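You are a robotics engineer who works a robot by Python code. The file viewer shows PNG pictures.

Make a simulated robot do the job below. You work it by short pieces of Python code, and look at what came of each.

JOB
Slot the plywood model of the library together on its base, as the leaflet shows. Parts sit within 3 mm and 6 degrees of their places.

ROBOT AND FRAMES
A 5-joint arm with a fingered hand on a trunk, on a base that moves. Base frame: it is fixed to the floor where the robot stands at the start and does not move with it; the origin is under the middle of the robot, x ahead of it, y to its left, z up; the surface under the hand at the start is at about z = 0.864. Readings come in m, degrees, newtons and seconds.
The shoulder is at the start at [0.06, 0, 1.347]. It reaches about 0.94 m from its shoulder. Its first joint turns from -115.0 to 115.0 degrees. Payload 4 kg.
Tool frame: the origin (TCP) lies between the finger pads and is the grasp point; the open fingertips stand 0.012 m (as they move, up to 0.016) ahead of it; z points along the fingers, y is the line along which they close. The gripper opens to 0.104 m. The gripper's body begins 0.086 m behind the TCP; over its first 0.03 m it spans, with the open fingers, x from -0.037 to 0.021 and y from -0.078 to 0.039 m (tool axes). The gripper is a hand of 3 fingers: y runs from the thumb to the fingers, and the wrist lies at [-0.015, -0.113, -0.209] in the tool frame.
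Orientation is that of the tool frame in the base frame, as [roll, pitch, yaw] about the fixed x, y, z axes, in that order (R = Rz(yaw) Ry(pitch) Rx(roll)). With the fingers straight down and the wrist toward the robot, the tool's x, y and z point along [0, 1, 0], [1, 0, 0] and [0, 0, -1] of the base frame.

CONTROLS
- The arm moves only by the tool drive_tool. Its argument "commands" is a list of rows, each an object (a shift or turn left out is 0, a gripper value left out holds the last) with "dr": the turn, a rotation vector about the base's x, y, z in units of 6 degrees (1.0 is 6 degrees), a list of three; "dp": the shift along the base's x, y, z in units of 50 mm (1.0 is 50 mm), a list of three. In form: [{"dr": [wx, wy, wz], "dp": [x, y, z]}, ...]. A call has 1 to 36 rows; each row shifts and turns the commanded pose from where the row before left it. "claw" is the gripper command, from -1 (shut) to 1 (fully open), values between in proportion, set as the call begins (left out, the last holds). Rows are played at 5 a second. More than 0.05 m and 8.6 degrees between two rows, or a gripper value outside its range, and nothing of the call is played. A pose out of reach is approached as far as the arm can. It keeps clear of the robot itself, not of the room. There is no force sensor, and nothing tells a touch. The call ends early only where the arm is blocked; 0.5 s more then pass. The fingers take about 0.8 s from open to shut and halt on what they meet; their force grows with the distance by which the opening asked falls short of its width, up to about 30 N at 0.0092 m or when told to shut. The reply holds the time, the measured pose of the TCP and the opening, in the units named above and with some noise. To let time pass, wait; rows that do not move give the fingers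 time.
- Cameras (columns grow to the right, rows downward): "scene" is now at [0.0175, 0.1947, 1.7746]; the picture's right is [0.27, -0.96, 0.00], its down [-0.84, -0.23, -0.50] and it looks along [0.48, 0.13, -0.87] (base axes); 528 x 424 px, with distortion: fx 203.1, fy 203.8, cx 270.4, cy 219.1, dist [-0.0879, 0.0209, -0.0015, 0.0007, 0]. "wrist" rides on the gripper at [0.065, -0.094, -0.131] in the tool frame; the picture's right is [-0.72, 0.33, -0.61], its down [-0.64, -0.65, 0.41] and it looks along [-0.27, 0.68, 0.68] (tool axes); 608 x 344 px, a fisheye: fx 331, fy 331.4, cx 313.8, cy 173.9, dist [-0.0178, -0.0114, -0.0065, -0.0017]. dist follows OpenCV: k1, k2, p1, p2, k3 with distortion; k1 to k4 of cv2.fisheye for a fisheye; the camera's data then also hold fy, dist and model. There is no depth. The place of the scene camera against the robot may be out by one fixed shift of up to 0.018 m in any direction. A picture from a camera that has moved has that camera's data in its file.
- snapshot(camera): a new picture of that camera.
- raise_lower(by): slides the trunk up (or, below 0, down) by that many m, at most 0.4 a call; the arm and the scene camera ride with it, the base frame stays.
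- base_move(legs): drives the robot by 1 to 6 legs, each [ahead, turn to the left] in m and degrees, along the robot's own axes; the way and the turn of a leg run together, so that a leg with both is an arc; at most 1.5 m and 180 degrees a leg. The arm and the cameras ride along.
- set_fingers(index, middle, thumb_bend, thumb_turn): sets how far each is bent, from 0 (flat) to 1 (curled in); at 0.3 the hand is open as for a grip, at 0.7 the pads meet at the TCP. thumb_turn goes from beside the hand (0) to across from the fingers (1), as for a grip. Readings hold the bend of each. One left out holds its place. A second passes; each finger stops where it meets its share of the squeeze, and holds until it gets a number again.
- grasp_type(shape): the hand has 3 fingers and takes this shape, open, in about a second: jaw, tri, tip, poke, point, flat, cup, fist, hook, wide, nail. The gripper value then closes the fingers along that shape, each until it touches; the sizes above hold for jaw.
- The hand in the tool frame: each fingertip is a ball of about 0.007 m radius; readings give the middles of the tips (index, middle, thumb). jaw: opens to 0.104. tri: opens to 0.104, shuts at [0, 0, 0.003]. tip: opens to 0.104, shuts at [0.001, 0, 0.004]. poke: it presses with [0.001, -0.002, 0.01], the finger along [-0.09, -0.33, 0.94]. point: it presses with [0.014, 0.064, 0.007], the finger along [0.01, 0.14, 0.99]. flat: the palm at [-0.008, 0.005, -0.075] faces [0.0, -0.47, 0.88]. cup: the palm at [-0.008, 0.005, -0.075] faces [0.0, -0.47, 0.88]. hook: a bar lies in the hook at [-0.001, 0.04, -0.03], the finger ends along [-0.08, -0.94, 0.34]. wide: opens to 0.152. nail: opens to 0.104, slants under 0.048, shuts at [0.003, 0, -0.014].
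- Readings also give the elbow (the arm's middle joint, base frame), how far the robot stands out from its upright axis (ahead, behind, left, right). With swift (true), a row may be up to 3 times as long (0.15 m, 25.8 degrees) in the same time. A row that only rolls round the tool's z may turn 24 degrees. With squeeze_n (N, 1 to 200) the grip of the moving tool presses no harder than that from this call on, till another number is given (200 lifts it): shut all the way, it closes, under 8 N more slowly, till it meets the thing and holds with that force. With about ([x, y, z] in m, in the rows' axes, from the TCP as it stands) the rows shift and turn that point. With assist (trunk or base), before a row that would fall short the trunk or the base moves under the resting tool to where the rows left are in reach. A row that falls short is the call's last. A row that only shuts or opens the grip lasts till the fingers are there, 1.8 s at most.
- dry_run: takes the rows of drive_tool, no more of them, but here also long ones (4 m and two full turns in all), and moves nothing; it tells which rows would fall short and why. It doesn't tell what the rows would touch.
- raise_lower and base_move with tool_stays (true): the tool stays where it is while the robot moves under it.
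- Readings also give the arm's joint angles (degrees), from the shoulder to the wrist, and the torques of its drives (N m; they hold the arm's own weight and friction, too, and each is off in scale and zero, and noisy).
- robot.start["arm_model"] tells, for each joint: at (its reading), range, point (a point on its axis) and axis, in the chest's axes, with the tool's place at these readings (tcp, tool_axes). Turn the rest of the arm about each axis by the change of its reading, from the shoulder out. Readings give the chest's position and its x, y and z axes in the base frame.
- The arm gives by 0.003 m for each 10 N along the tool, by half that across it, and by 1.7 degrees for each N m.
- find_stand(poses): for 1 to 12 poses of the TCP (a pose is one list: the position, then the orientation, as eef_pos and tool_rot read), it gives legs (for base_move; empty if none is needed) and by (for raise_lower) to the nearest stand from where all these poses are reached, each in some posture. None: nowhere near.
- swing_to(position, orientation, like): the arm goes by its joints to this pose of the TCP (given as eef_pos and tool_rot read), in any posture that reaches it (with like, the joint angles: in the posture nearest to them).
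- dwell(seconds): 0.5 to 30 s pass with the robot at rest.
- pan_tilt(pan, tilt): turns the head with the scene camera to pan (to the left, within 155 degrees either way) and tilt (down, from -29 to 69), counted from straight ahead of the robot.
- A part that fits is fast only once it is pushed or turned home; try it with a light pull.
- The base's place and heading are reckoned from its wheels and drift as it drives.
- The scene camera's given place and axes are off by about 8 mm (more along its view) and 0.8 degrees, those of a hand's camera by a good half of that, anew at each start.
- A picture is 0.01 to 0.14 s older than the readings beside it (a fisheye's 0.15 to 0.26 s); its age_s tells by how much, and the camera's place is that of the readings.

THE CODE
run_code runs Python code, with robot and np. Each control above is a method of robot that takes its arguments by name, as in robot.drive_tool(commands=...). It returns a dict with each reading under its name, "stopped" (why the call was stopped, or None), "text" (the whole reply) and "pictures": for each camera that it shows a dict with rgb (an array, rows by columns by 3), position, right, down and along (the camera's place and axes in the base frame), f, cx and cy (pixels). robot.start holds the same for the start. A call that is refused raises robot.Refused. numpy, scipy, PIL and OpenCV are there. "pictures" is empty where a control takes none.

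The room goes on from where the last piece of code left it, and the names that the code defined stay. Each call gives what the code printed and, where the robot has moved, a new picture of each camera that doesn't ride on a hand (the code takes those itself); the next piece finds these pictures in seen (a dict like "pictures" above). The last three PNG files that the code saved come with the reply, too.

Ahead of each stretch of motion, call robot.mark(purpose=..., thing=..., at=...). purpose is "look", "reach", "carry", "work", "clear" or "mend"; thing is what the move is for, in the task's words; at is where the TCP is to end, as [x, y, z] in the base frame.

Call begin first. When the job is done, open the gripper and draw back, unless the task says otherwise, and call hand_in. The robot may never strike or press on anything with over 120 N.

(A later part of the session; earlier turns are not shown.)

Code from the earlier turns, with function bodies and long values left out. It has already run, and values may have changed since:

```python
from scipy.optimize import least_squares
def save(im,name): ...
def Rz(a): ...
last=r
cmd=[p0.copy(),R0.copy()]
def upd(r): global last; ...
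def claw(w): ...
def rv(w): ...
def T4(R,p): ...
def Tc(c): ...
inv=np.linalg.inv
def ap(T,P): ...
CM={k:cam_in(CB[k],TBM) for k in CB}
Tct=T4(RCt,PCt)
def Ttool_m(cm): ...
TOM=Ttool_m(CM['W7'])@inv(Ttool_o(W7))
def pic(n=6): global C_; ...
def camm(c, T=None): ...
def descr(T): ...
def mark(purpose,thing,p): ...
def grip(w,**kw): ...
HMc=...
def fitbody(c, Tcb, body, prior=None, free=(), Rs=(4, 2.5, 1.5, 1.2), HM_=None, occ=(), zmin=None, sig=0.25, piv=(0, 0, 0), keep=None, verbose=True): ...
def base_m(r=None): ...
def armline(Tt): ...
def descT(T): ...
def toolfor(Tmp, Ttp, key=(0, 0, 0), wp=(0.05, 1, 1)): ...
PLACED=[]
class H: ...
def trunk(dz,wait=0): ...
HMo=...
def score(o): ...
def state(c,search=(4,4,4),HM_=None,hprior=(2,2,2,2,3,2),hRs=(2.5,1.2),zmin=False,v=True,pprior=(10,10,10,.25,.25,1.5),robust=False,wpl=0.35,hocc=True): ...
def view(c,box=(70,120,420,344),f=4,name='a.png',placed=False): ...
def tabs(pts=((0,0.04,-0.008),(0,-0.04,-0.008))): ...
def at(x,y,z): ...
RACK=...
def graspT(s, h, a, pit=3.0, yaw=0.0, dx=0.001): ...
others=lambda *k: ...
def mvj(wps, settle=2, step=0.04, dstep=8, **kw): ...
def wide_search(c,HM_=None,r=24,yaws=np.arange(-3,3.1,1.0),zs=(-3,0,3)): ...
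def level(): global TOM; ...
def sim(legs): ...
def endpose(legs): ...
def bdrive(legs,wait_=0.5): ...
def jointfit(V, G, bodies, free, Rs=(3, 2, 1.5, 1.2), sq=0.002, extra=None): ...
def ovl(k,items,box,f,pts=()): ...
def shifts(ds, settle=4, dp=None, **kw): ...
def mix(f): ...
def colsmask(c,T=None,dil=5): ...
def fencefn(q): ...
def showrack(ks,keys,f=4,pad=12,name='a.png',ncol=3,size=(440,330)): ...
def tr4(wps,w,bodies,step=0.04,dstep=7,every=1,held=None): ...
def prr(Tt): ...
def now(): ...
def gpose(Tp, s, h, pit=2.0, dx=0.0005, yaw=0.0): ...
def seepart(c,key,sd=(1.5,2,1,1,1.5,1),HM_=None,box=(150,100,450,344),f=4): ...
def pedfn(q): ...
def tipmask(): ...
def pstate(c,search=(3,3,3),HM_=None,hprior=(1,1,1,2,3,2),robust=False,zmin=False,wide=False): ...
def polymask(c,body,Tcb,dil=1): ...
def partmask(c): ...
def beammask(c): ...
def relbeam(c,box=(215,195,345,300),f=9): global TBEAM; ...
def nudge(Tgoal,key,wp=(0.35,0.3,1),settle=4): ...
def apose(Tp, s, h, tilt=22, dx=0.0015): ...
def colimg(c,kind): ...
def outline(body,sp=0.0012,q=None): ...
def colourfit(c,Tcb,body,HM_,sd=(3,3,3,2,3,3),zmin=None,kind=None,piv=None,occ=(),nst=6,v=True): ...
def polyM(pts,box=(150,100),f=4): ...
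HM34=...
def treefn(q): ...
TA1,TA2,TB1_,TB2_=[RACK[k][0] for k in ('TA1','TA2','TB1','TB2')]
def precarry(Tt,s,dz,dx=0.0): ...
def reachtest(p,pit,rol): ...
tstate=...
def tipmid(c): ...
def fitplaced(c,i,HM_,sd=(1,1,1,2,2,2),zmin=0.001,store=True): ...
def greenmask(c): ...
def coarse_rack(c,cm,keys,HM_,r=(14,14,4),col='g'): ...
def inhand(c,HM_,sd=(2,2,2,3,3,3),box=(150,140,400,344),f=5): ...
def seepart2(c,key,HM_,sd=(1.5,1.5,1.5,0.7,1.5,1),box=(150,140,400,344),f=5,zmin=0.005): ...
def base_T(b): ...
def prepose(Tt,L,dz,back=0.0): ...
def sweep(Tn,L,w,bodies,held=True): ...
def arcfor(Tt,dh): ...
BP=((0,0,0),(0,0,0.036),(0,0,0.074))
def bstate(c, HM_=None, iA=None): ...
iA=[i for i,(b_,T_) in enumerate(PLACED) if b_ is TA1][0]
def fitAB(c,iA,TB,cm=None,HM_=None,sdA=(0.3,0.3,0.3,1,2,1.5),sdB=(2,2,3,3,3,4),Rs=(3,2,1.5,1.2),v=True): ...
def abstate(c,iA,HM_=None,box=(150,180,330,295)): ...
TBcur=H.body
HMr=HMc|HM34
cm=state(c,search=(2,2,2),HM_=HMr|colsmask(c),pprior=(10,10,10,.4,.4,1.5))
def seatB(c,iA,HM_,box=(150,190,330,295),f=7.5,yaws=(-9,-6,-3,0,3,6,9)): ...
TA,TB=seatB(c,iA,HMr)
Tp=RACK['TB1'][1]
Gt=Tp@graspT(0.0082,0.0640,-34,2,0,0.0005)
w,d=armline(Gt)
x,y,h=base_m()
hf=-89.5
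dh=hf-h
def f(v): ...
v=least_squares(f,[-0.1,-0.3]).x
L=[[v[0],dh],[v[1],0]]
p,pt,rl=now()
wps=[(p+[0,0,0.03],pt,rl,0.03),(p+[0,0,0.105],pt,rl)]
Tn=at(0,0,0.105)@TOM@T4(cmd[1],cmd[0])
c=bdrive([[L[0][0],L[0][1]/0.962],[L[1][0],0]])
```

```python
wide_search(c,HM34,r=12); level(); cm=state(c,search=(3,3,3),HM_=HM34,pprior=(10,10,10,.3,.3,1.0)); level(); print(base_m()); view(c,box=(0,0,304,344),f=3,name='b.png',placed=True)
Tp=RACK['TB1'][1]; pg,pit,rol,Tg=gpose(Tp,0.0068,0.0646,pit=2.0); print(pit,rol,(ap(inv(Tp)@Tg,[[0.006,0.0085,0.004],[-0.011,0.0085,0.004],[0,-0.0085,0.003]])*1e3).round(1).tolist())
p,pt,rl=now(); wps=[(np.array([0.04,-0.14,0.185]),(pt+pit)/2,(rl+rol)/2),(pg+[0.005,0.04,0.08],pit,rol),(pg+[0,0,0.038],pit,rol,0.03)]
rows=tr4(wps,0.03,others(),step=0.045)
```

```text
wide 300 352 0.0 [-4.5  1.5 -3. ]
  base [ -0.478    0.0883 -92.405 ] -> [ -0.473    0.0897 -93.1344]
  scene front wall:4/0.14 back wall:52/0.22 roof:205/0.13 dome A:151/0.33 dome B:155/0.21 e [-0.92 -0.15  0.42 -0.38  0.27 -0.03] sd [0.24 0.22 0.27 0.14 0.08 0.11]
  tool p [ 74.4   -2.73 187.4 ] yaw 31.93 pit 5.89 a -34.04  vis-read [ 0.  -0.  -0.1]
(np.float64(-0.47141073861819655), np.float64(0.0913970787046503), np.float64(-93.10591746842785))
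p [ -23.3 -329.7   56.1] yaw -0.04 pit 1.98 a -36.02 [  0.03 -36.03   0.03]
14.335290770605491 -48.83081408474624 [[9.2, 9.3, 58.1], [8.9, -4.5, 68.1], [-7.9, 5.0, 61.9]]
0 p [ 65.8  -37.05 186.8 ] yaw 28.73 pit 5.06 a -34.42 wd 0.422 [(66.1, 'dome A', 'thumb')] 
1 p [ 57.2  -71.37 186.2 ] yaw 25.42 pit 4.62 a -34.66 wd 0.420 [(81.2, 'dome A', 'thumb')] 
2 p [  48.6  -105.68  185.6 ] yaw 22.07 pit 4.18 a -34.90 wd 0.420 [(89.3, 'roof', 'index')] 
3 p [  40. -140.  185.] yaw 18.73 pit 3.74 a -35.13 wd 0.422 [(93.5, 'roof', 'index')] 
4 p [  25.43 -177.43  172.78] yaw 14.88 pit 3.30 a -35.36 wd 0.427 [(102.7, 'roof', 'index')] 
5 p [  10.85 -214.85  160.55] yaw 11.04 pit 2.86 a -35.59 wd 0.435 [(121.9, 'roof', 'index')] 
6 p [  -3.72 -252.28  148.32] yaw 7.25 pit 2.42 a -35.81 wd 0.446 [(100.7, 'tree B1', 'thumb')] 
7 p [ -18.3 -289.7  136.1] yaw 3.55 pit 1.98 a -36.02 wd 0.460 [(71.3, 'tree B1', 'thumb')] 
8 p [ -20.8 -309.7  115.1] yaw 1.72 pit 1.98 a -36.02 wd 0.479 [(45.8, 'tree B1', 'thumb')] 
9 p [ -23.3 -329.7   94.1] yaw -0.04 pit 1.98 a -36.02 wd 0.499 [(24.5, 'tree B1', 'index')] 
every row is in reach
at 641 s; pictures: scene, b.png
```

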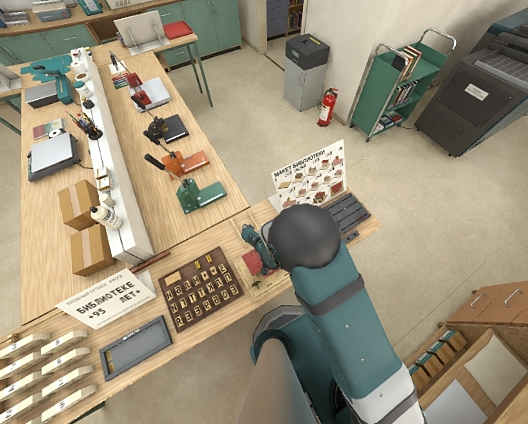

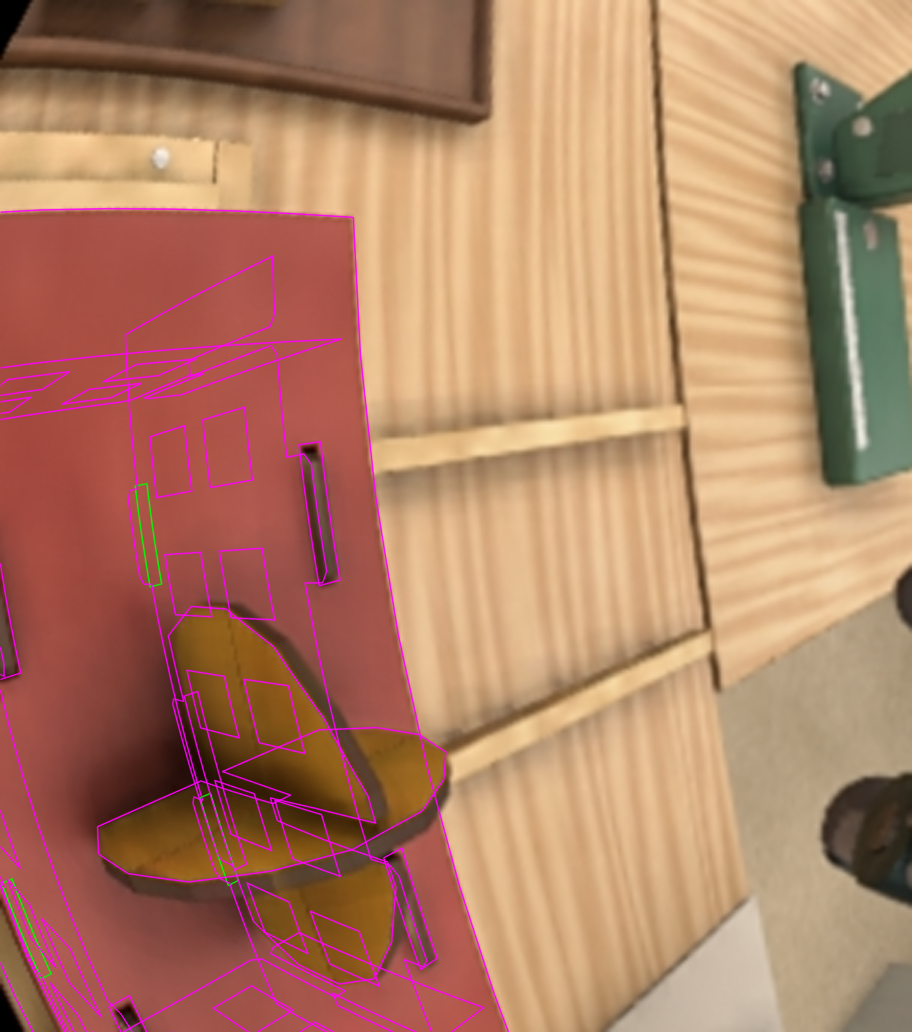

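```python
mark('reach','second tree B',pg); c=mvj(wps,settle=4,step=0.045,dstep=7)
cm=coarse_rack(c,camm(c),['TB1'],HMo|HM34,r=(8,8,0)); b,Tp=RACK['TB1']
Tcb=colourfit(c,inv(Tp)@Tc(cm),b,HM34,sd=(3,3,1.5,0.7,2,1),zmin=0.014,nst=4,piv=(0,0,0.02)); Tcb,o,_=fitbody(c,Tcb,b,prior=(2,2,1,0.5,1.5,1),Rs=(2,1.2),HM_=HM34,zmin=0.0135)
cm=camm(c); CM[c['name']]=cm; print(descr(Ttool_m(cm)),'tree',descT(Tc(cm)@inv(Tcb)),'tool in part',descr(Tcb@inv(Tct)))
save(ovl(c['name'],[(b,Tcb,(0,255,255))],(150,180,290,280),9,[o]),'a.png')
```

```text
W315 t 643.5   open 0.0296 J [-55.8, 71.4, 101.3, -43.8, -48.9]
  coarse [[597.0, 5.5, 1.0, 0.0], [579.0, 4.0, 2.5, 0.0], [549.0, 5.5, -0.5, 0.0]] 645
  colour fit n 181 score 0.304 [ 1.5  0.2  0.5 -0.2  0.6 -0.6]
  fit tree B1 n 183 mad 0.19 e [-0.13  0.67  0.42  0.05 -0.16 -0.11] sd [0.39 0.61 0.55 0.35 0.27 0.3 ] 
p [ -24.66 -331.59   94.95] yaw -0.24 pit 1.80 a -36.04 tree p [ -28.12 -336.73   -7.59] rot [-0.12  0.4  -0.71] tool in part p [  2.69   4.97 102.56] yaw 0.47 pit 2.20 a -35.92
at 644 s; pictures: scene, a.png
```

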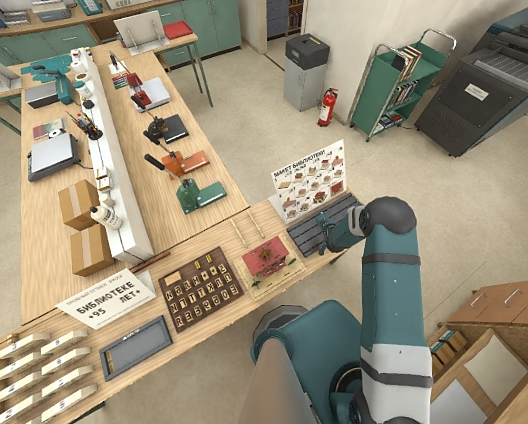

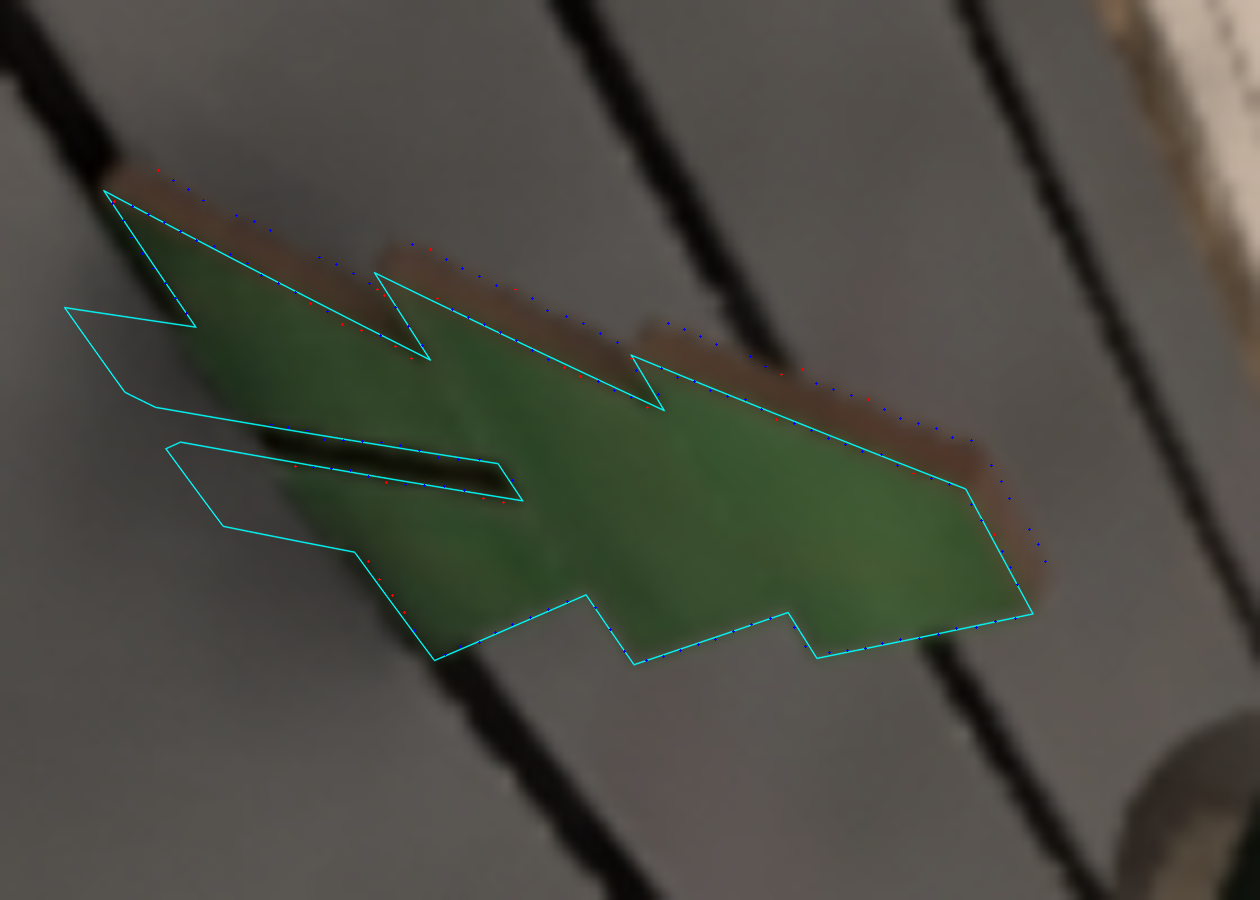

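```python
RACK['TB1']=(b,at(0.0008,-0.001,-0.0009)@Tc(cm)@inv(Tcb)); k0=c['name']; Tc0=Tc(cm); c=trunk(-38.5,0.5)
T0=Tc0; T1=at(0,0,-0.0385)@T0
V=[(k0,T0,'t',HM34,0.005,0.0,[]),(c['name'],T1,'t',HM34,0.005,0.5,[])]; R_=[]
for k in (-2,0,2):
    out,cams,O=jointfit(V,{'t':[b,at(0.0008*k,-0.001*k,-0.0009*k)@RACK['TB1'][1],(4,4,3,0.7,1.5,1.2)]},[b],[],Rs=(3,2,1.5,1.2)); Tt=Tc(cams[1])@inv(Tct); print('   tool in part',descr(Tt),'%.1f'%sum(score(o) for o in O)); R_.append((sum(score(o) for o in O),out,cams,O))
_,out,cams,O=max(R_,key=lambda x:x[0])
save(np.vstack([ovl(v[0],[(b,Tc(cb),(0,255,255))],bx,7,[o]) for v,o,cb,bx in zip(V,O,cams,[(150,190,330,270),(190,195,370,275)])]),'a.png')
```

```text
W316 t 645.1   trunk -38.5 read -41.4 dJ [-0.1 -0.5  0.4  0.   0. ] tq [-0.24, -18.48, -2.21, -0.91, 0.08]
[('W315', 't', 188, 0.33), ('W316', 't', 214, 0.26)]
{}
  t p [ -31.82 -331.06   -3.98] rot [-0.1   0.16 -0.6 ] sd [0.36 0.5  0.38 0.26 0.22 0.18]
   tool in part p [ 7.23 -0.71 61.48] yaw 0.36 pit 1.96 a -35.94 127.1
[('W315', 't', 194, 0.27), ('W316', 't', 220, 0.23)]
{}
  t p [ -29.25 -335.4    -7.6 ] rot [ 1.37  1.55 -1.23] sd [0.41 0.57 0.43 0.27 0.22 0.2 ]
   tool in part p [ 2.88  5.25 64.08] yaw 1.05 pit 3.34 a -37.42 133.1
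[('W315', 't', 197, 0.23), ('W316', 't', 218, 0.21)]
{}
  t p [ -28.09 -336.92   -7.78] rot [ 0.02  0.62 -0.57] sd [0.39 0.54 0.41 0.28 0.22 0.19]
   tool in part p [ 2.63  5.38 64.25] yaw 0.33 pit 2.43 a -36.06 146.1
at 645 s; pictures: scene, a.png
```

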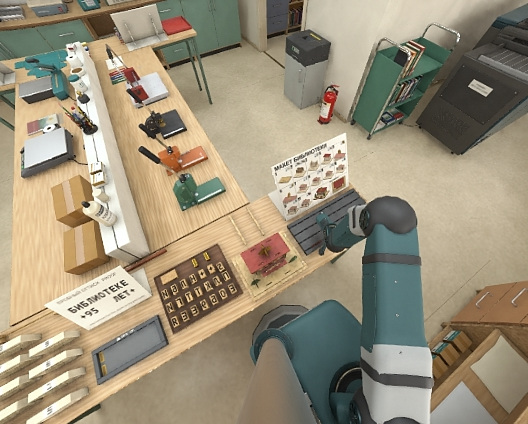

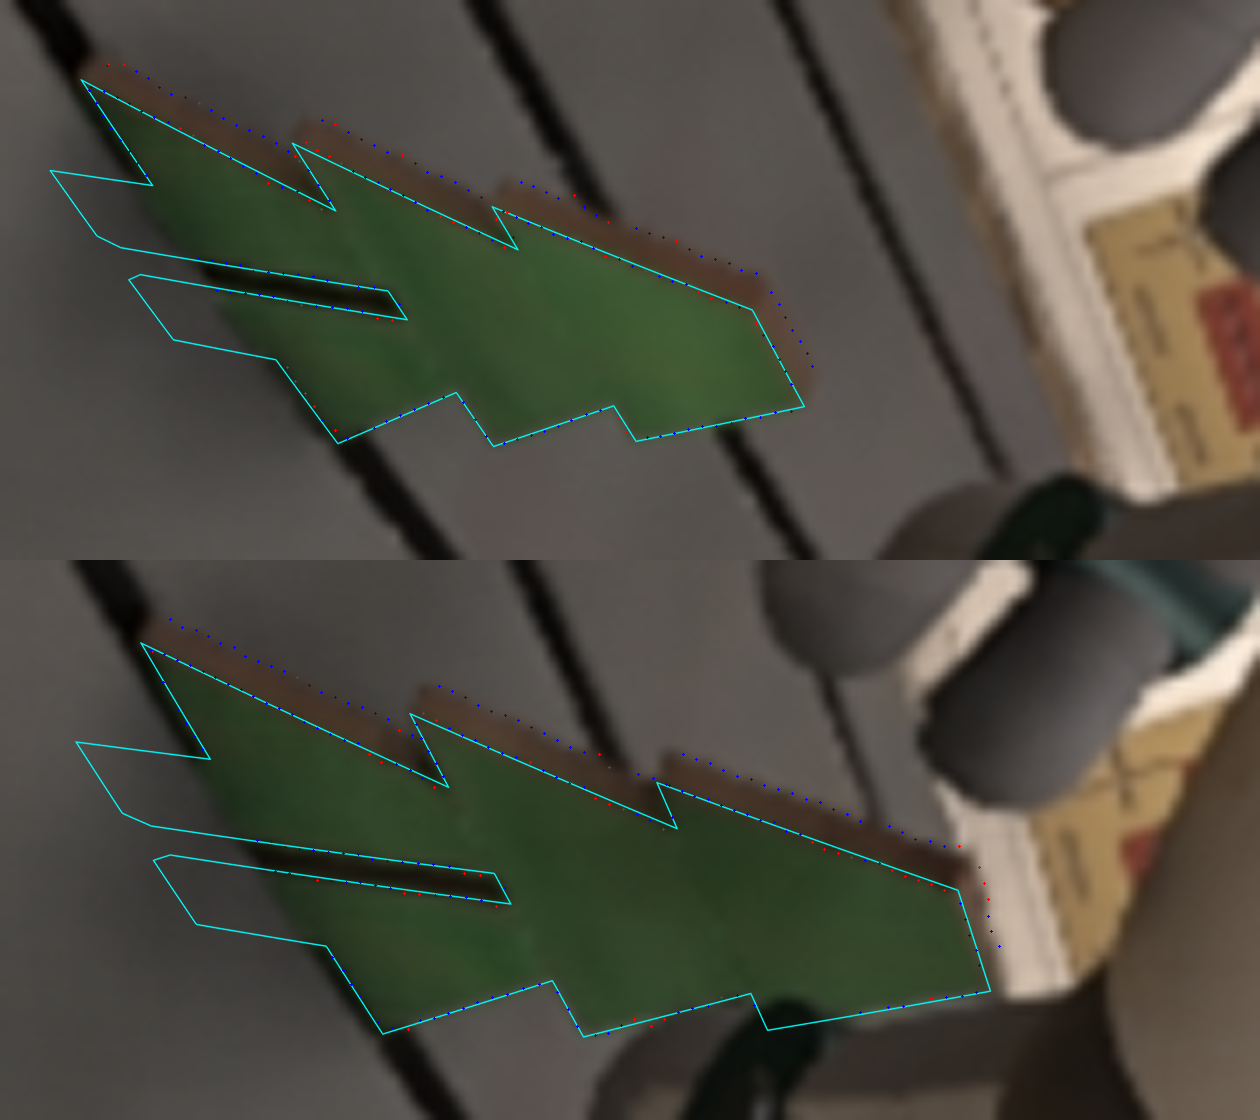

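```python
R_=[]; Tb0=out['t']
import io,contextlib
for k in (-1,0,1,2,3,4):
    with contextlib.redirect_stdout(io.StringIO()): out,cams,O=jointfit(V,{'t':[b,at(0.0008*k,-0.001*k,-0.0007*k)@Tb0,(4,4,3,0.7,1.5,1.2)]},[b],[],Rs=(1.5,1.2,1.2))
    Tt=Tc(cams[1])@inv(Tct); print(k,'tool in part',descr(Tt),'%.1f'%sum(score(o) for o in O),[round(float(np.median(np.abs(o['r']))),2) for o in O]); R_.append((sum(score(o) for o in O),out,cams,O))
_,out,cams,O=max(R_,key=lambda x:x[0])
```

```text
-1 tool in part p [ 2.74  5.23 64.18] yaw 0.30 pit 2.40 a -36.05 146.3 [0.22, 0.21]
0 tool in part p [ 2.71  5.28 64.2 ] yaw 0.31 pit 2.41 a -36.06 146.3 [0.22, 0.21]
1 tool in part p [ 2.68  5.32 64.22] yaw 0.31 pit 2.42 a -36.07 146.1 [0.23, 0.21]
2 tool in part p [ 2.64  5.37 64.24] yaw 0.32 pit 2.44 a -36.09 146.0 [0.23, 0.21]
3 tool in part p [ 2.6   5.42 64.27] yaw 0.33 pit 2.45 a -36.10 145.7 [0.23, 0.21]
4 tool in part p [ 2.57  5.47 64.29] yaw 0.33 pit 2.46 a -36.11 145.5 [0.23, 0.2]
at 645 s; pictures: none, as the robot has not moved
```

```python
Tcb=Tc(cams[1]); RACK['TB1']=(b,Tc(camm(c))@inv(Tcb)); c=shifts([(-2.0,1.3,0.5)],settle=2)
c=grip(None,n=3,squeeze_n=10); r=upd(robot.dwell(seconds=0.5)); c=pic(); Tp=RACK['TB1'][1]; T1=Tc(camm(c))
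res=[]
for dy in (0,-2,-4):
  for rx in (-3,0,3):
    T0=inv(Tp@at(0,dy*1e-3,0)@T4(rv(np.radians([rx,0,0])),[0,0,0]))@T1
    T0=colourfit(c,T0,b,HMc,sd=(1,2,1,2,2,3),zmin=0.0135,nst=1,v=False,piv=(0,0,0.012))
    Tcb,o,_=fitbody(c,T0,b,prior=(0.7,2,0.7,1.5,2,3),Rs=(1.5,1.2),HM_=HMc,zmin=0.0135,piv=(0,0,0.012),verbose=False); res.append((score(o),np.median(np.abs(o['r'])),len(o['r']),Tcb,o))
res.sort(key=lambda x:-x[0])
for x in res[:3]:
    Tt=x[3]@inv(Tct); print('%.1f %.2f %d'%x[:3],descT(inv(Tp)@T1@inv(x[3])),(ap(Tt,np.array(c['r']['fingertips']))*1e3).round(1).tolist())
Tcb,o=res[0][3:]; save(ovl(c['name'],[(b,Tcb,(0,255,255))],(190,180,370,300),7,[o]),'a.png')
```

```text
W317 t 645.8  tq [-0.19, -18.68, -2.21, -0.88, 0.06]
W318 t 647.8  open 0.0001 [[0.0053, 0.0052, 0.004], [-0.0105, 0.0069, 0.0026], [0.0004, -0.0075, 0.0032]] [0.7, 0.7, 0.7, 1.0] tq [-0.23, -18.39, -2.07, -0.91, 0.05]
47.6 0.20 131 p [0.37 0.82 0.53] rot [ 1.63  0.17 -0.58] [[6.2, 10.1, 59.2], [6.5, -2.1, 69.5], [-6.6, 6.5, 62.2]]
46.3 0.21 126 p [0.57 0.49 0.31] rot [ 1.52  0.15 -0.72] [[6.0, 10.4, 59.4], [6.4, -1.9, 69.7], [-6.8, 6.7, 62.4]]
46.3 0.22 128 p [0.4  0.76 0.49] rot [ 1.58  0.14 -0.6 ] [[6.2, 10.1, 59.2], [6.5, -2.1, 69.5], [-6.6, 6.5, 62.3]]
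at 648 s; pictures: scene, a.png
```

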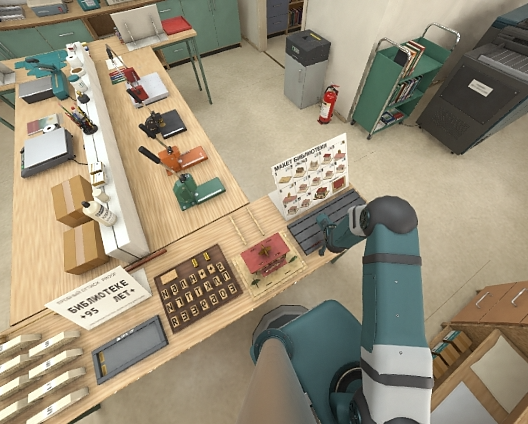

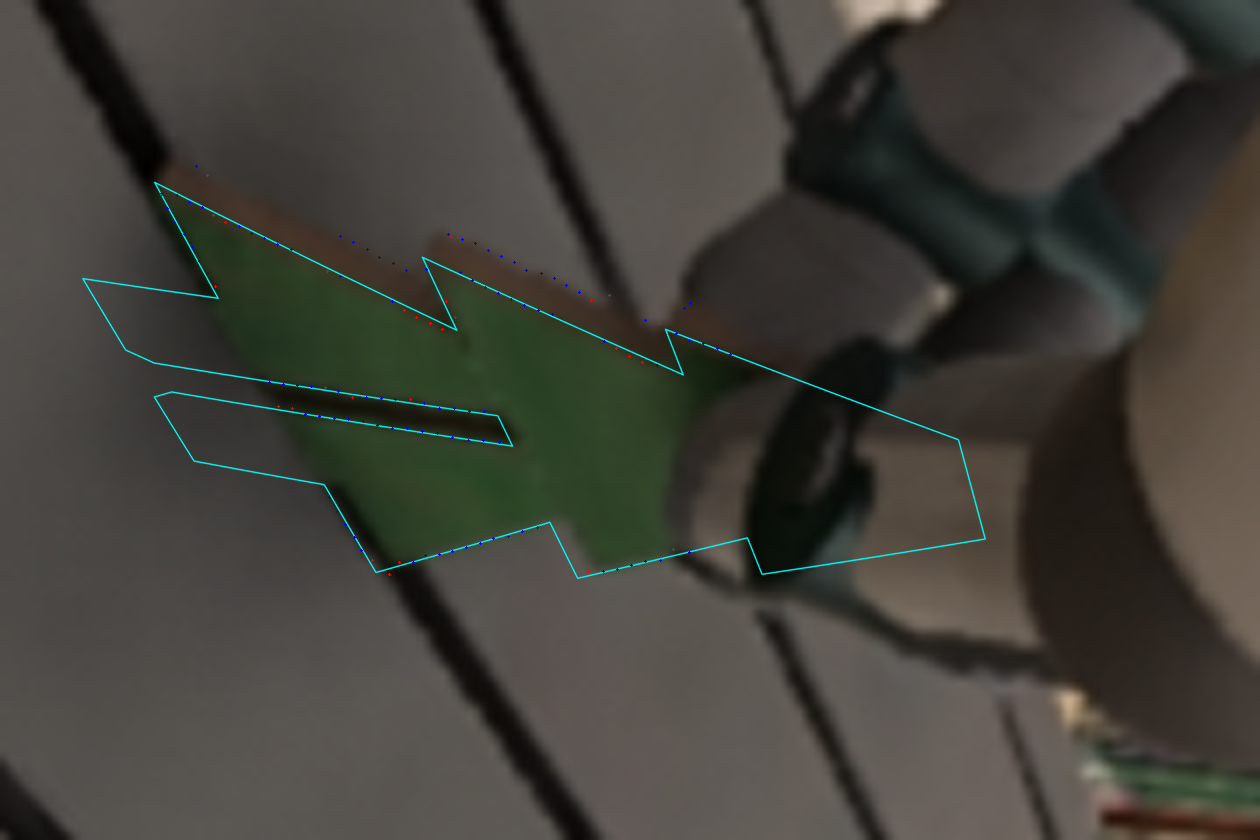

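```python
H.body=TB1_; H.Tcb=Tcb; H.goal=at(-0.07795,-0.098,0)@T4(Rz(90),[0,0,0]); RACK.pop('TB1'); up_=last['trunk travel left (down, up)'][1]; print(up_)
mark('carry','second tree B',[-0.087,-0.094,0.15]); c=trunk(min(90,up_*1e3-6),0.5); inhand(c,HMc,sd=(2,2,2,4,6,6),box=(190,180,370,300),f=7); print(c['r']['fingertips'],c['r']['bend'])
level(); Tt=H.goal@inv(H.Ttp); print(descr(Tt)); w,d=armline(Tt); print(w,np.degrees(np.arctan2(d[1],d[0])))
def line_turn(Tt,J1=91):
    w,d=armline(Tt); x,y,h=base_m(); f=lambda a:np.array([np.cos(np.radians(a)),np.sin(np.radians(a))]); hf=np.degrees(np.arctan2(d[1],d[0]))-J1
    s,rho=np.linalg.solve(np.c_[f(h),d],w-np.array([x,y])-0.06*f(hf)); L=[[s,0],[0,hf-h]]; print(np.round(L,3).tolist(),'rho %.3f'%rho); sim(L); return L
L=line_turn(Tt)
```

```text
0.1
W320 t 650.5   trunk 90 read 94.2 dJ [ 0.1  0.5 -0.4 -0.1  0. ] tq [-0.33, -18.47, -2.25, -0.94, 0.06]
  fit tree B1 n 206 mad 0.22 e [-1.23  1.32  1.56  1.83  1.04  0.56] sd [0.35 0.45 0.35 0.35 0.21 0.27] 
   in hand (fwd,left,up) [ -7.7   33.37 -54.33] rot xyz [37.63  4.83  2.2 ]
  tips in part [[7.8, 8.4, 57.9], [7.3, -3.8, 68.3], [-6.2, 4.0, 61.6]] mid 0.70
[[0.0053, 0.0052, 0.004], [-0.0107, 0.0058, 0.0033], [-0.0013, -0.0083, 0.0029]] [0.7, 0.7, 0.7, 1.0]
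p [-84.68 -96.    63.84] yaw 89.48 pit 5.18 a -37.63
[-0.2016 -0.2238] 52.87712834216188
[[0.615, 0.0], [0.0, 54.983]] rho 0.421
  end -0.503 -0.523 -38.1 leg distance min 0.375 end 0.375 xmin -0.503
at 650 s; pictures: scene, a.png
```

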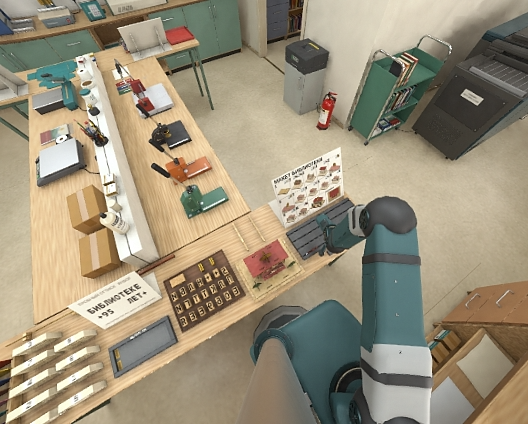

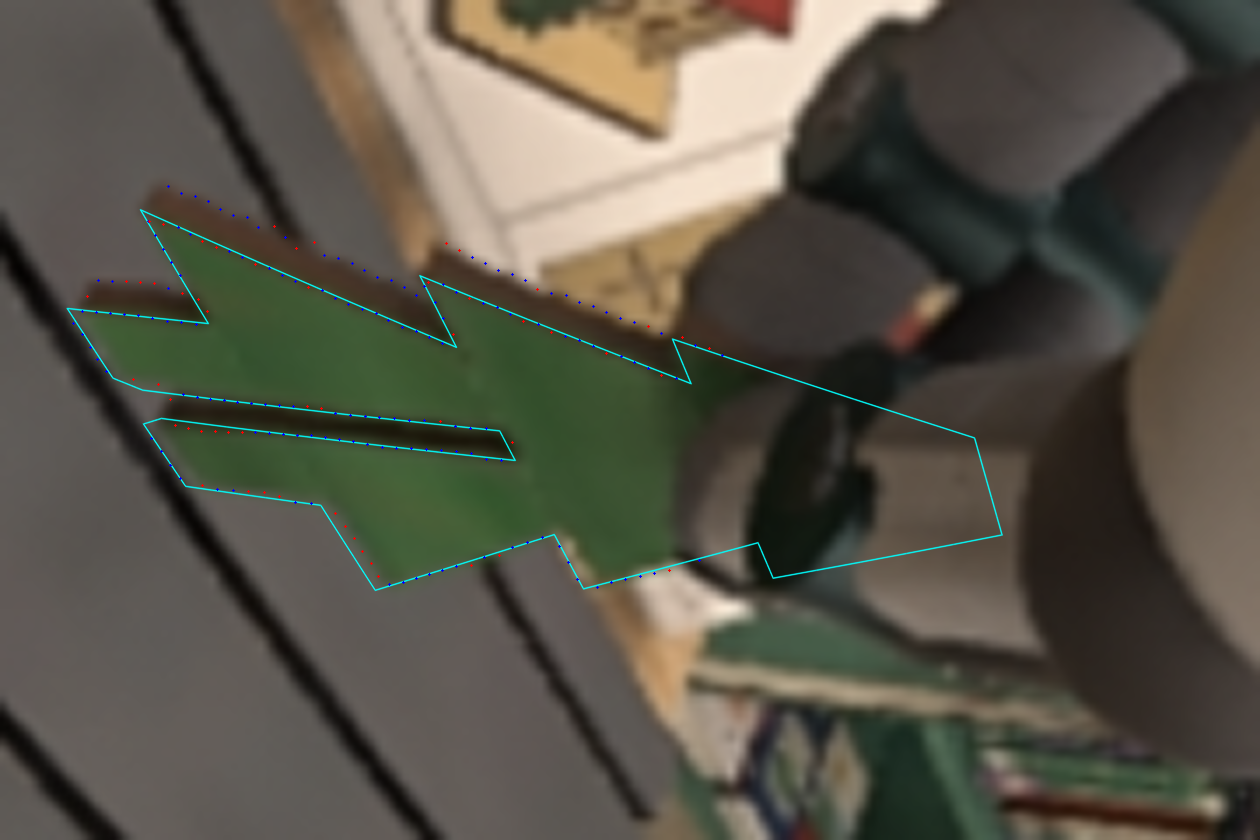

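```python
Tn,pt,rl=prepose(Tt,L,0.125); print(descr(Tn),pt,rl); sweep(Tn,L,0.0,others())
p0,pt0,rl0=now(); pn=Tn[:3,3]
wps=[((p0+pn)/2+[0.02,-0.01,0.01],(pt0+pt)/2,(rl0+rl)/2),(pn,pt,rl)]
rows=tr4(wps,0.0,others(),held=H.body,every=1)
```

```text
p [119.7   -6.73 188.84] yaw 34.50 pit 5.18 a -37.63 17.86362251528592 -48.03673357840884
  sweep (40.7, 'roof', 'part') leaflet 0.095
0 p [  -8.21 -299.1   153.37] yaw 3.26 pit 2.08 a -36.11 wd 0.489 [(128.4, 'fence 1', 'thumb')] [(84.1, 'fence 1', 'part')]
1 p [  10.45 -268.84  159.54] yaw 6.78 pit 2.43 a -36.28 wd 0.484 [(136.0, 'fence 1', 'thumb')] [(90.4, 'floor', 'part')]
2 p [  29.11 -238.57  165.7 ] yaw 10.30 pit 2.77 a -36.45 wd 0.481 [(132.5, 'roof', 'camera')] [(96.6, 'floor', 'part')]
3 p [  47.76 -208.31  171.86] yaw 13.79 pit 3.11 a -36.62 wd 0.480 [(126.5, 'roof', 'index')] [(100.5, 'roof', 'part')]
4 p [  66.42 -178.05  178.02] yaw 17.22 pit 3.46 a -36.79 wd 0.481 [(111.1, 'roof', 'index')] [(77.0, 'roof', 'part')]
5 p [  77.08 -143.78  180.19] yaw 20.74 pit 3.80 a -36.96 wd 0.478 [(96.5, 'roof', 'index')] [(55.9, 'roof', 'part')]
6 p [  87.73 -109.52  182.35] yaw 24.24 pit 4.15 a -37.13 wd 0.478 [(92.6, 'roof', 'thumb')] [(45.3, 'roof', 'part')]
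7 p [ 98.39 -75.26 184.51] yaw 27.72 pit 4.49 a -37.30 wd 0.479 [(94.9, 'dome B', 'camera')] [(53.7, 'roof', 'part')]
8 p [109.05 -40.99 186.68] yaw 31.15 pit 4.84 a -37.47 wd 0.482 [(93.0, 'dome B', 'thumb')] [(63.7, 'roof', 'part')]
9 p [119.7   -6.73 188.84] yaw 34.50 pit 5.18 a -37.63 wd 0.487 [(93.0, 'dome B', 'thumb')] [(74.0, 'roof', 'part')]
every row is in reach
at 650 s; pictures: scene
```

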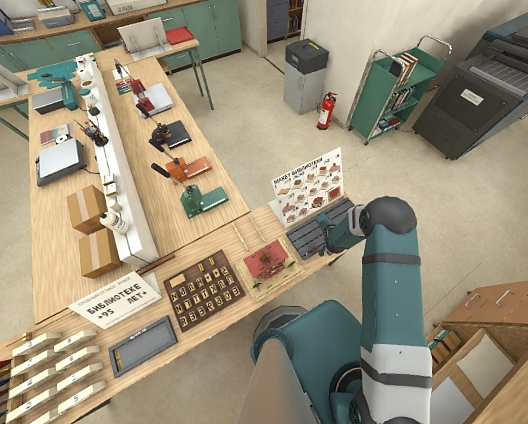

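```python
mark('carry','second tree B',Tt[:3,3]+[0,0,0.085]); c=mvj(wps,settle=3,dstep=7)
inhand(c,HMc,sd=(1.5,1.5,1.5,3,5,5),box=(190,180,370,300),f=7); print(c['r']['fingertips'],c['r']['bend'])
level(); Tt=H.goal@inv(H.Ttp); print(descr(Tt)); L=line_turn(Tt); sweep(TOM@T4(cmd[1],cmd[0]),L,0.0,others())
```

```text
W321 t 653.5   open 0.0001 J [-91.1, 66.7, 103.6, -45.4, -48.2]
  fit tree B1 n 202 mad 0.17 e [-0.31  0.72  0.25 -0.05  0.43 -0.44] sd [0.3  0.41 0.32 0.28 0.17 0.21] 
   in hand (fwd,left,up) [ -7.55  32.52 -54.42] rot xyz [36.53  4.08  2.88]
  tips in part [[8.3, 7.9, 57.6], [7.7, -4.5, 67.7], [-5.7, 3.6, 61.3]] mid 1.15
[[0.0053, 0.0052, 0.004], [-0.0107, 0.0058, 0.0033], [-0.0013, -0.0083, 0.0029]] [0.7, 0.7, 0.7, 1.0]
p [-84.11 -95.49  63.49] yaw 88.57 pit 4.70 a -36.50
[[0.609, 0.0], [0.0, 54.612]] rho 0.421
  end -0.503 -0.517 -38.5 leg distance min 0.375 end 0.375 xmin -0.503
  sweep (40.5, 'roof', 'part') leaflet 0.094
at 653 s; pictures: scene, a.png
```

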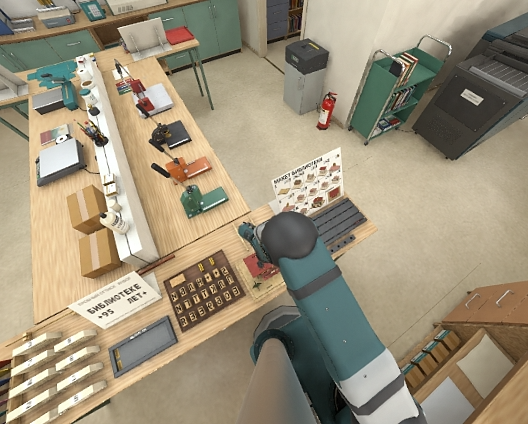

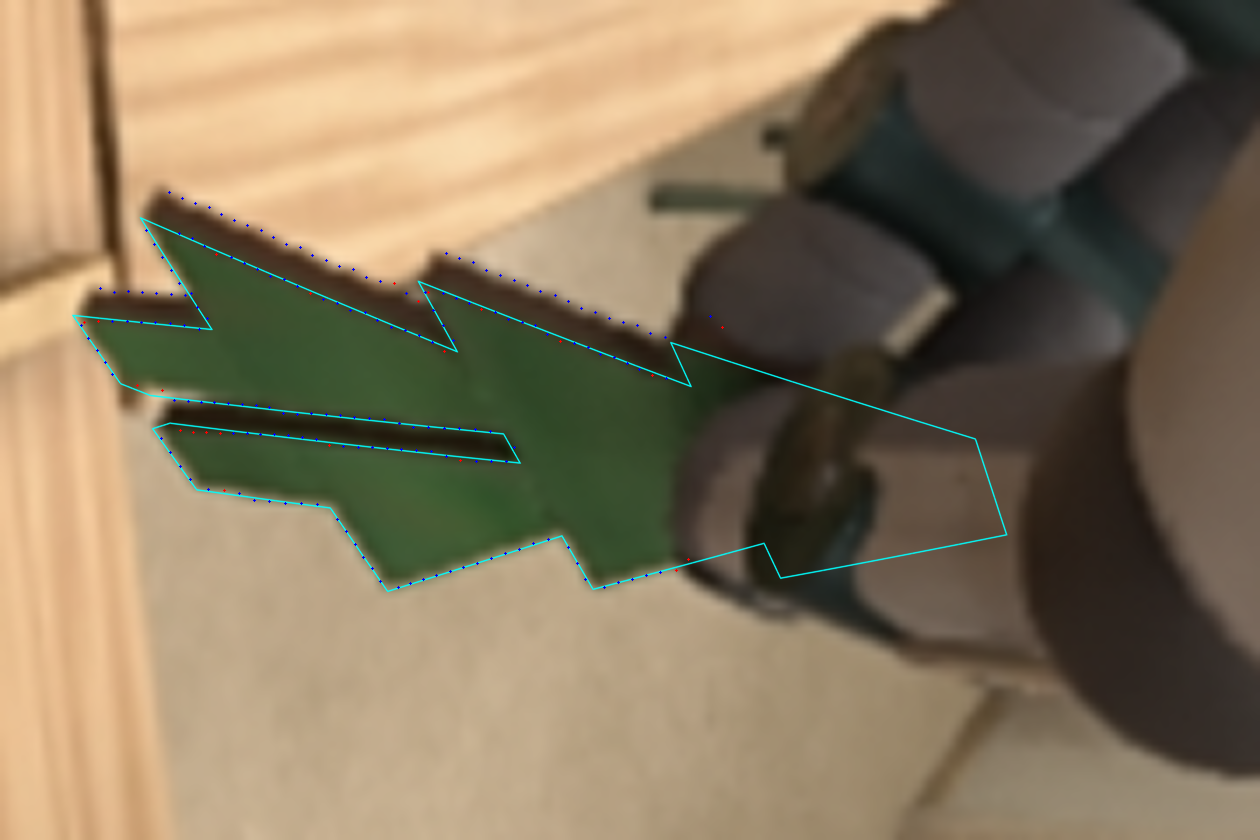

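```python
c=bdrive([[L[0][0]+0.005,0],[0,L[1][1]]]); inhand(c,HMc,sd=(1,1,1,2,4,4),box=(190,180,370,300),f=7); print(c['r']['fingertips'])
tstate(c,HMc,wide=True); tipmid(c); view(c,box=(0,100,360,344),f=3.7,name='b.png',placed=True)
level(); T_,e=toolfor(at(0,0,0.08)@H.goal,H.Ttp,(0,0,0),(1,1,0.3)); print(descr(T_),e.round(2))
```

```text
W322 t 660.0   base [ -0.4698   0.091  -93.1059] -> [ -0.5033  -0.5133 -36.6758]
  fit tree B1 n 185 mad 0.25 e [ 0.43 -0.03 -0.34 -0.33  0.67 -1.33] sd [0.38 0.54 0.38 0.34 0.23 0.26] 
   in hand (fwd,left,up) [ -7.86  32.21 -55.26] rot xyz [35.83  4.66  2.78]
  tips in part [[8.4, 9.3, 56.9], [7.4, -4.6, 68.2], [-5.8, 4.1, 60.4]] mid 1.08
[[0.0072, 0.0055, 0.0044], [-0.0107, 0.0058, 0.0033], [-0.0001, -0.0082, 0.0037]]
  wide 300 466 0.0 [ 4.5 -6.   0. ]
  base [ -0.5033  -0.5133 -36.6758] -> [ -0.501   -0.5171 -35.9111]
  fit tree B1 n 186 mad 0.25 e [ 0.29 -0.05  0.02  0.11  0.78 -1.03] sd [0.38 0.53 0.38 0.35 0.23 0.26] 
  scene plate:70/0.07 front wall:128/0.33 back wall:29/0.79 side wall L:2/1.54 side wall R:72/0.53 roof:296/0.21 dome A:29/0.18 dome B:20/0.49 beam:164/0.10 pediment:79/0.42 tree A1:71/0.65 tree A2:142/0.39 tree B2:67/0.34 e [-1.54 -1.7   1.15 -0.58  0.22 -0.07] sd [0.11 0.21 0.2  0.09 0.08 0.07]
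  tool p [-96.45 -69.23 186.98] yaw 91.99 pit 5.89 a -38.12  vis-read [-0.1 -0.3 -0.2]
   in hand (fwd,left,up) [ -7.7   32.1  -55.59] rot xyz [35.69  4.66  2.65]
   PART vs goal p [ -9.4   27.95 122.98] rot [ 0.75 -2.43  2.83]
  tips in part [[8.3, 9.5, 57.1], [7.3, -4.4, 68.4], [-5.9, 4.2, 60.6]] mid 0.94
p [-84.29 -95.79 144.3 ] yaw 87.92 pit 5.11 a -35.74 [-0.07  0.05 -1.01]
at 660 s; pictures: scene, a.png, b.png
```

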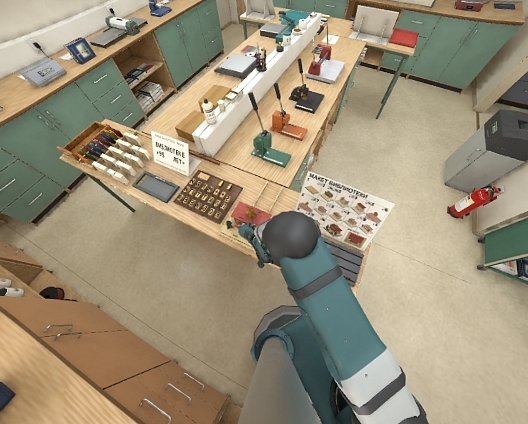

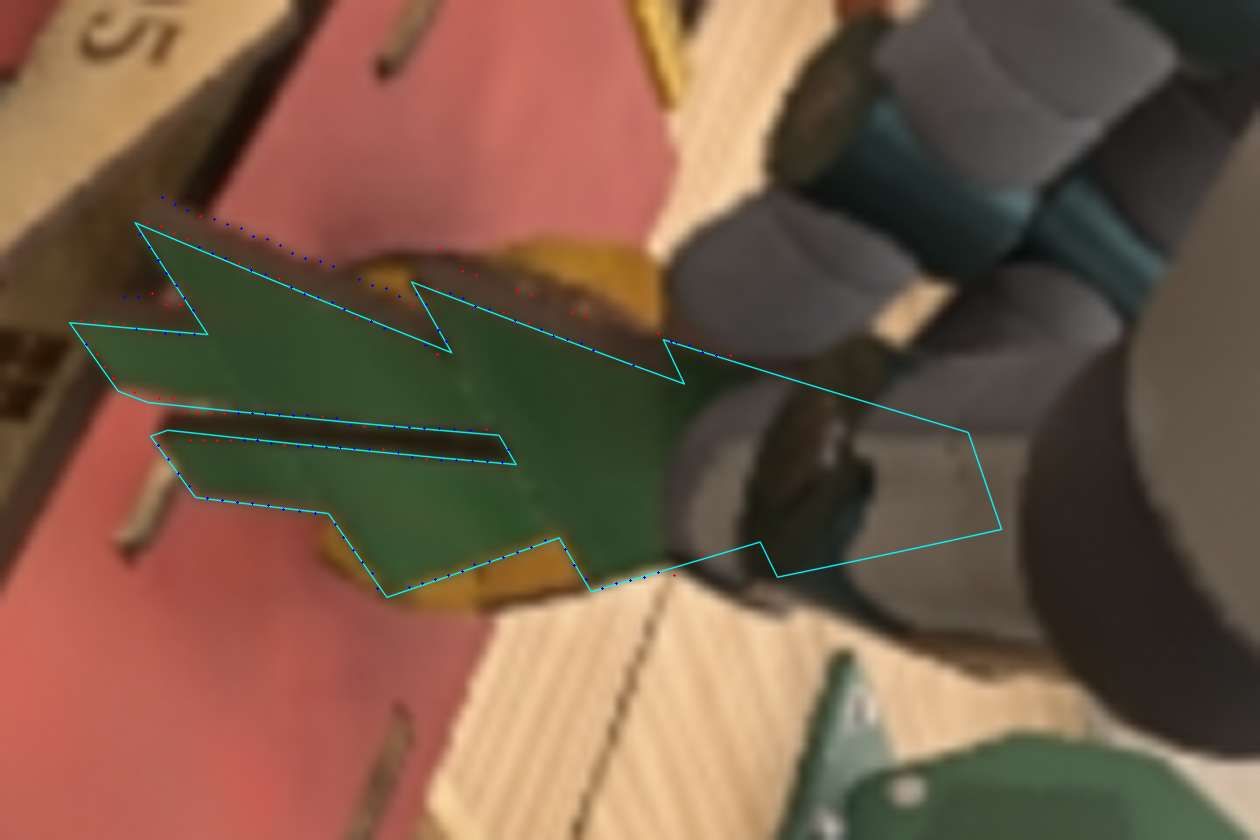

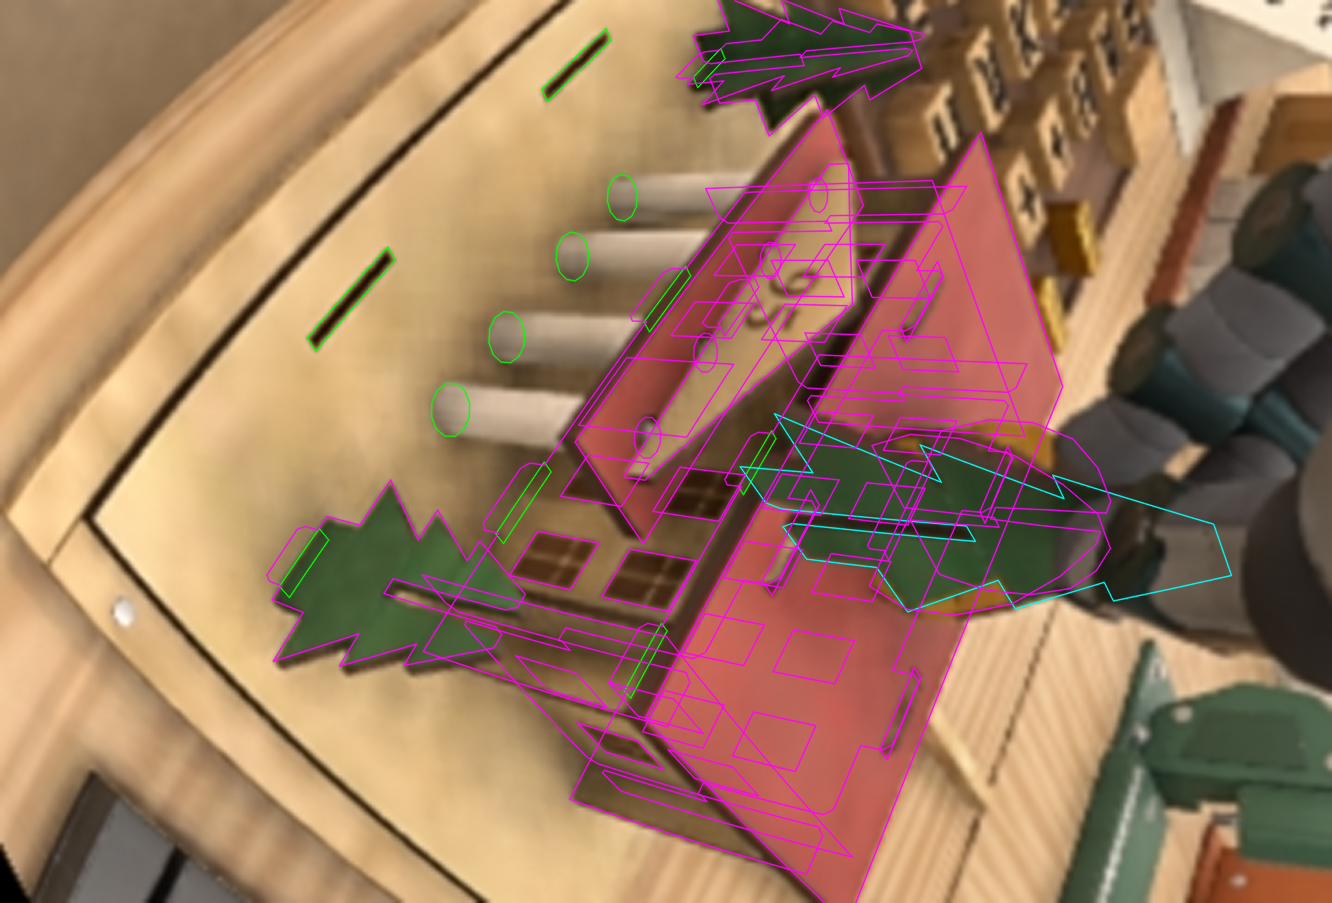

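```python
iA=[i for i,(b_,T_2) in enumerate(PLACED) if b_ is TA2][0]
T_,e=toolfor(at(-0.0007,0,0.081)@H.goal,H.Ttp,(0,0,0),(1,1,0.3)); pt,rl=prr(T_); wps=[(T_[:3,3]+[-0.003,0.004,0.022],pt,rl,0.035),(T_[:3,3],pt,rl,0.012)]
rows=tr4(wps,0.0,others(),held=H.body)
mark('carry','second tree B',T_[:3,3]); c=mvj(wps,settle=4,dstep=7)
tstate(c,HMc,sd=(1,1,1,2,3,3)); tipmid(c); tabs(BP); print(c['r']['fingertips'])
TA,TB,oA,oB=fitAB(c,iA,H.T,sdB=(1,1,1,1.5,1.5,2),Rs=(1.5,1.2)); PLACED[iA]=(TA2,TA)
def relAB(TA,TB):
    print('   A',descT(TA),'B',descT(T4(TB[:3,:3]@H.goal[:3,:3].T,TB[:3,3]-H.goal[:3,3]))); E=(ap(TB,[[0,0,0],[0,0,0.036]])-ap(TA,[[0,0,0.036],[0,0,0.074]]))*1e3; print('   B foot - A slot floor',E[0].round(2),' B slot top - A top',E[1].round(2)); return E
relAB(TA,TB); T=Tc(CM[c['name']]); save(ovl(c['name'],[(TA2,inv(TA)@T,(255,0,255)),(H.body,inv(TB)@T,(0,255,255))],(100,180,330,300),6,[oA,oB]),'b.png')
```

```text
0 p [-87.99 -91.8  167.3 ] yaw 88.44 pit 5.11 a -35.73 wd 0.490 [(78.4, 'roof', 'index')] [(24.5, 'roof', 'part')]
1 p [-86.49 -93.8  156.3 ] yaw 88.21 pit 5.11 a -35.73 wd 0.495 [(68.1, 'roof', 'index')] [(16.3, 'tree A2', 'part')]
2 p [-84.99 -95.8  145.3 ] yaw 87.97 pit 5.11 a -35.73 wd 0.501 [(58.0, 'roof', 'index')] [(5.9, 'tree A2', 'part')]
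every row is in reach
W323 t 661.4   open 0.0001 J [-88.6, 72.4, 101.0, -46.9, -46.2]
  fit tree B1 n 184 mad 0.19 e [-0.33  0.34  0.05 -0.31 -0.01 -1.66] sd [0.33 0.43 0.36 0.35 0.23 0.26] 
  scene plate:75/0.11 front wall:96/0.62 back wall:33/0.86 side wall L:5/1.55 side wall R:46/0.43 roof:258/0.22 dome A:10/0.51 dome B:36/0.59 beam:146/0.20 pediment:78/0.39 tree A1:73/0.49 tree A2:186/0.31 tree B2:70/0.40 e [-1.38 -1.19  0.49 -0.49  0.24  0.14] sd [0.11 0.22 0.19 0.08 0.08 0.06]
  tool p [-85.16 -95.68 144.39] yaw 87.98 pit 5.48 a -35.79 vis-aim [-0.18  0.12 -0.91] [ 0.36 -0.07  0.01] vis-read [0.5 0.2 0.3]
   in hand (fwd,left,up) [ -6.76  31.5  -55.81] rot xyz [34.86  3.87  0.9 ]
   PART vs goal p [-0.15  1.43 80.34] rot [ 1.57 -0.93 -2.39]
  tips in part [[8.0, 8.6, 57.7], [8.0, -4.5, 67.9], [-5.6, 3.8, 60.6]] mid 1.21
   keys [[-0.15, 1.43, 80.34], [-0.76, 0.45, 80.32], [-1.39, -0.57, 80.3]]
[[0.0059, 0.0052, 0.0042], [-0.0107, 0.0058, 0.0033], [-0.0001, -0.0082, 0.0037]]
  fit tree B1 n 180 mad 0.18 e [-0.01  0.02  0.   -0.03 -0.01  0.01] sd [0.31 0.41 0.35 0.36 0.24 0.26] 
  fit tree A2 n 194 mad 0.16 e [ 0.    0.   -0.06 -0.04  0.07  0.01] sd [0.17 0.15 0.23 0.21 0.27 0.24] 
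   A p [-78.36 -98.21  -0.01] rot [ 0.15 -0.38  1.44] B p [-0.16  1.43 80.36] rot [ 1.67 -1.09 -2.45]
   B foot - A slot floor [ 0.49  1.73 44.37]  B slot top - A top [ 0.04  0.79 42.35]
at 661 s; pictures: scene, b.png
```

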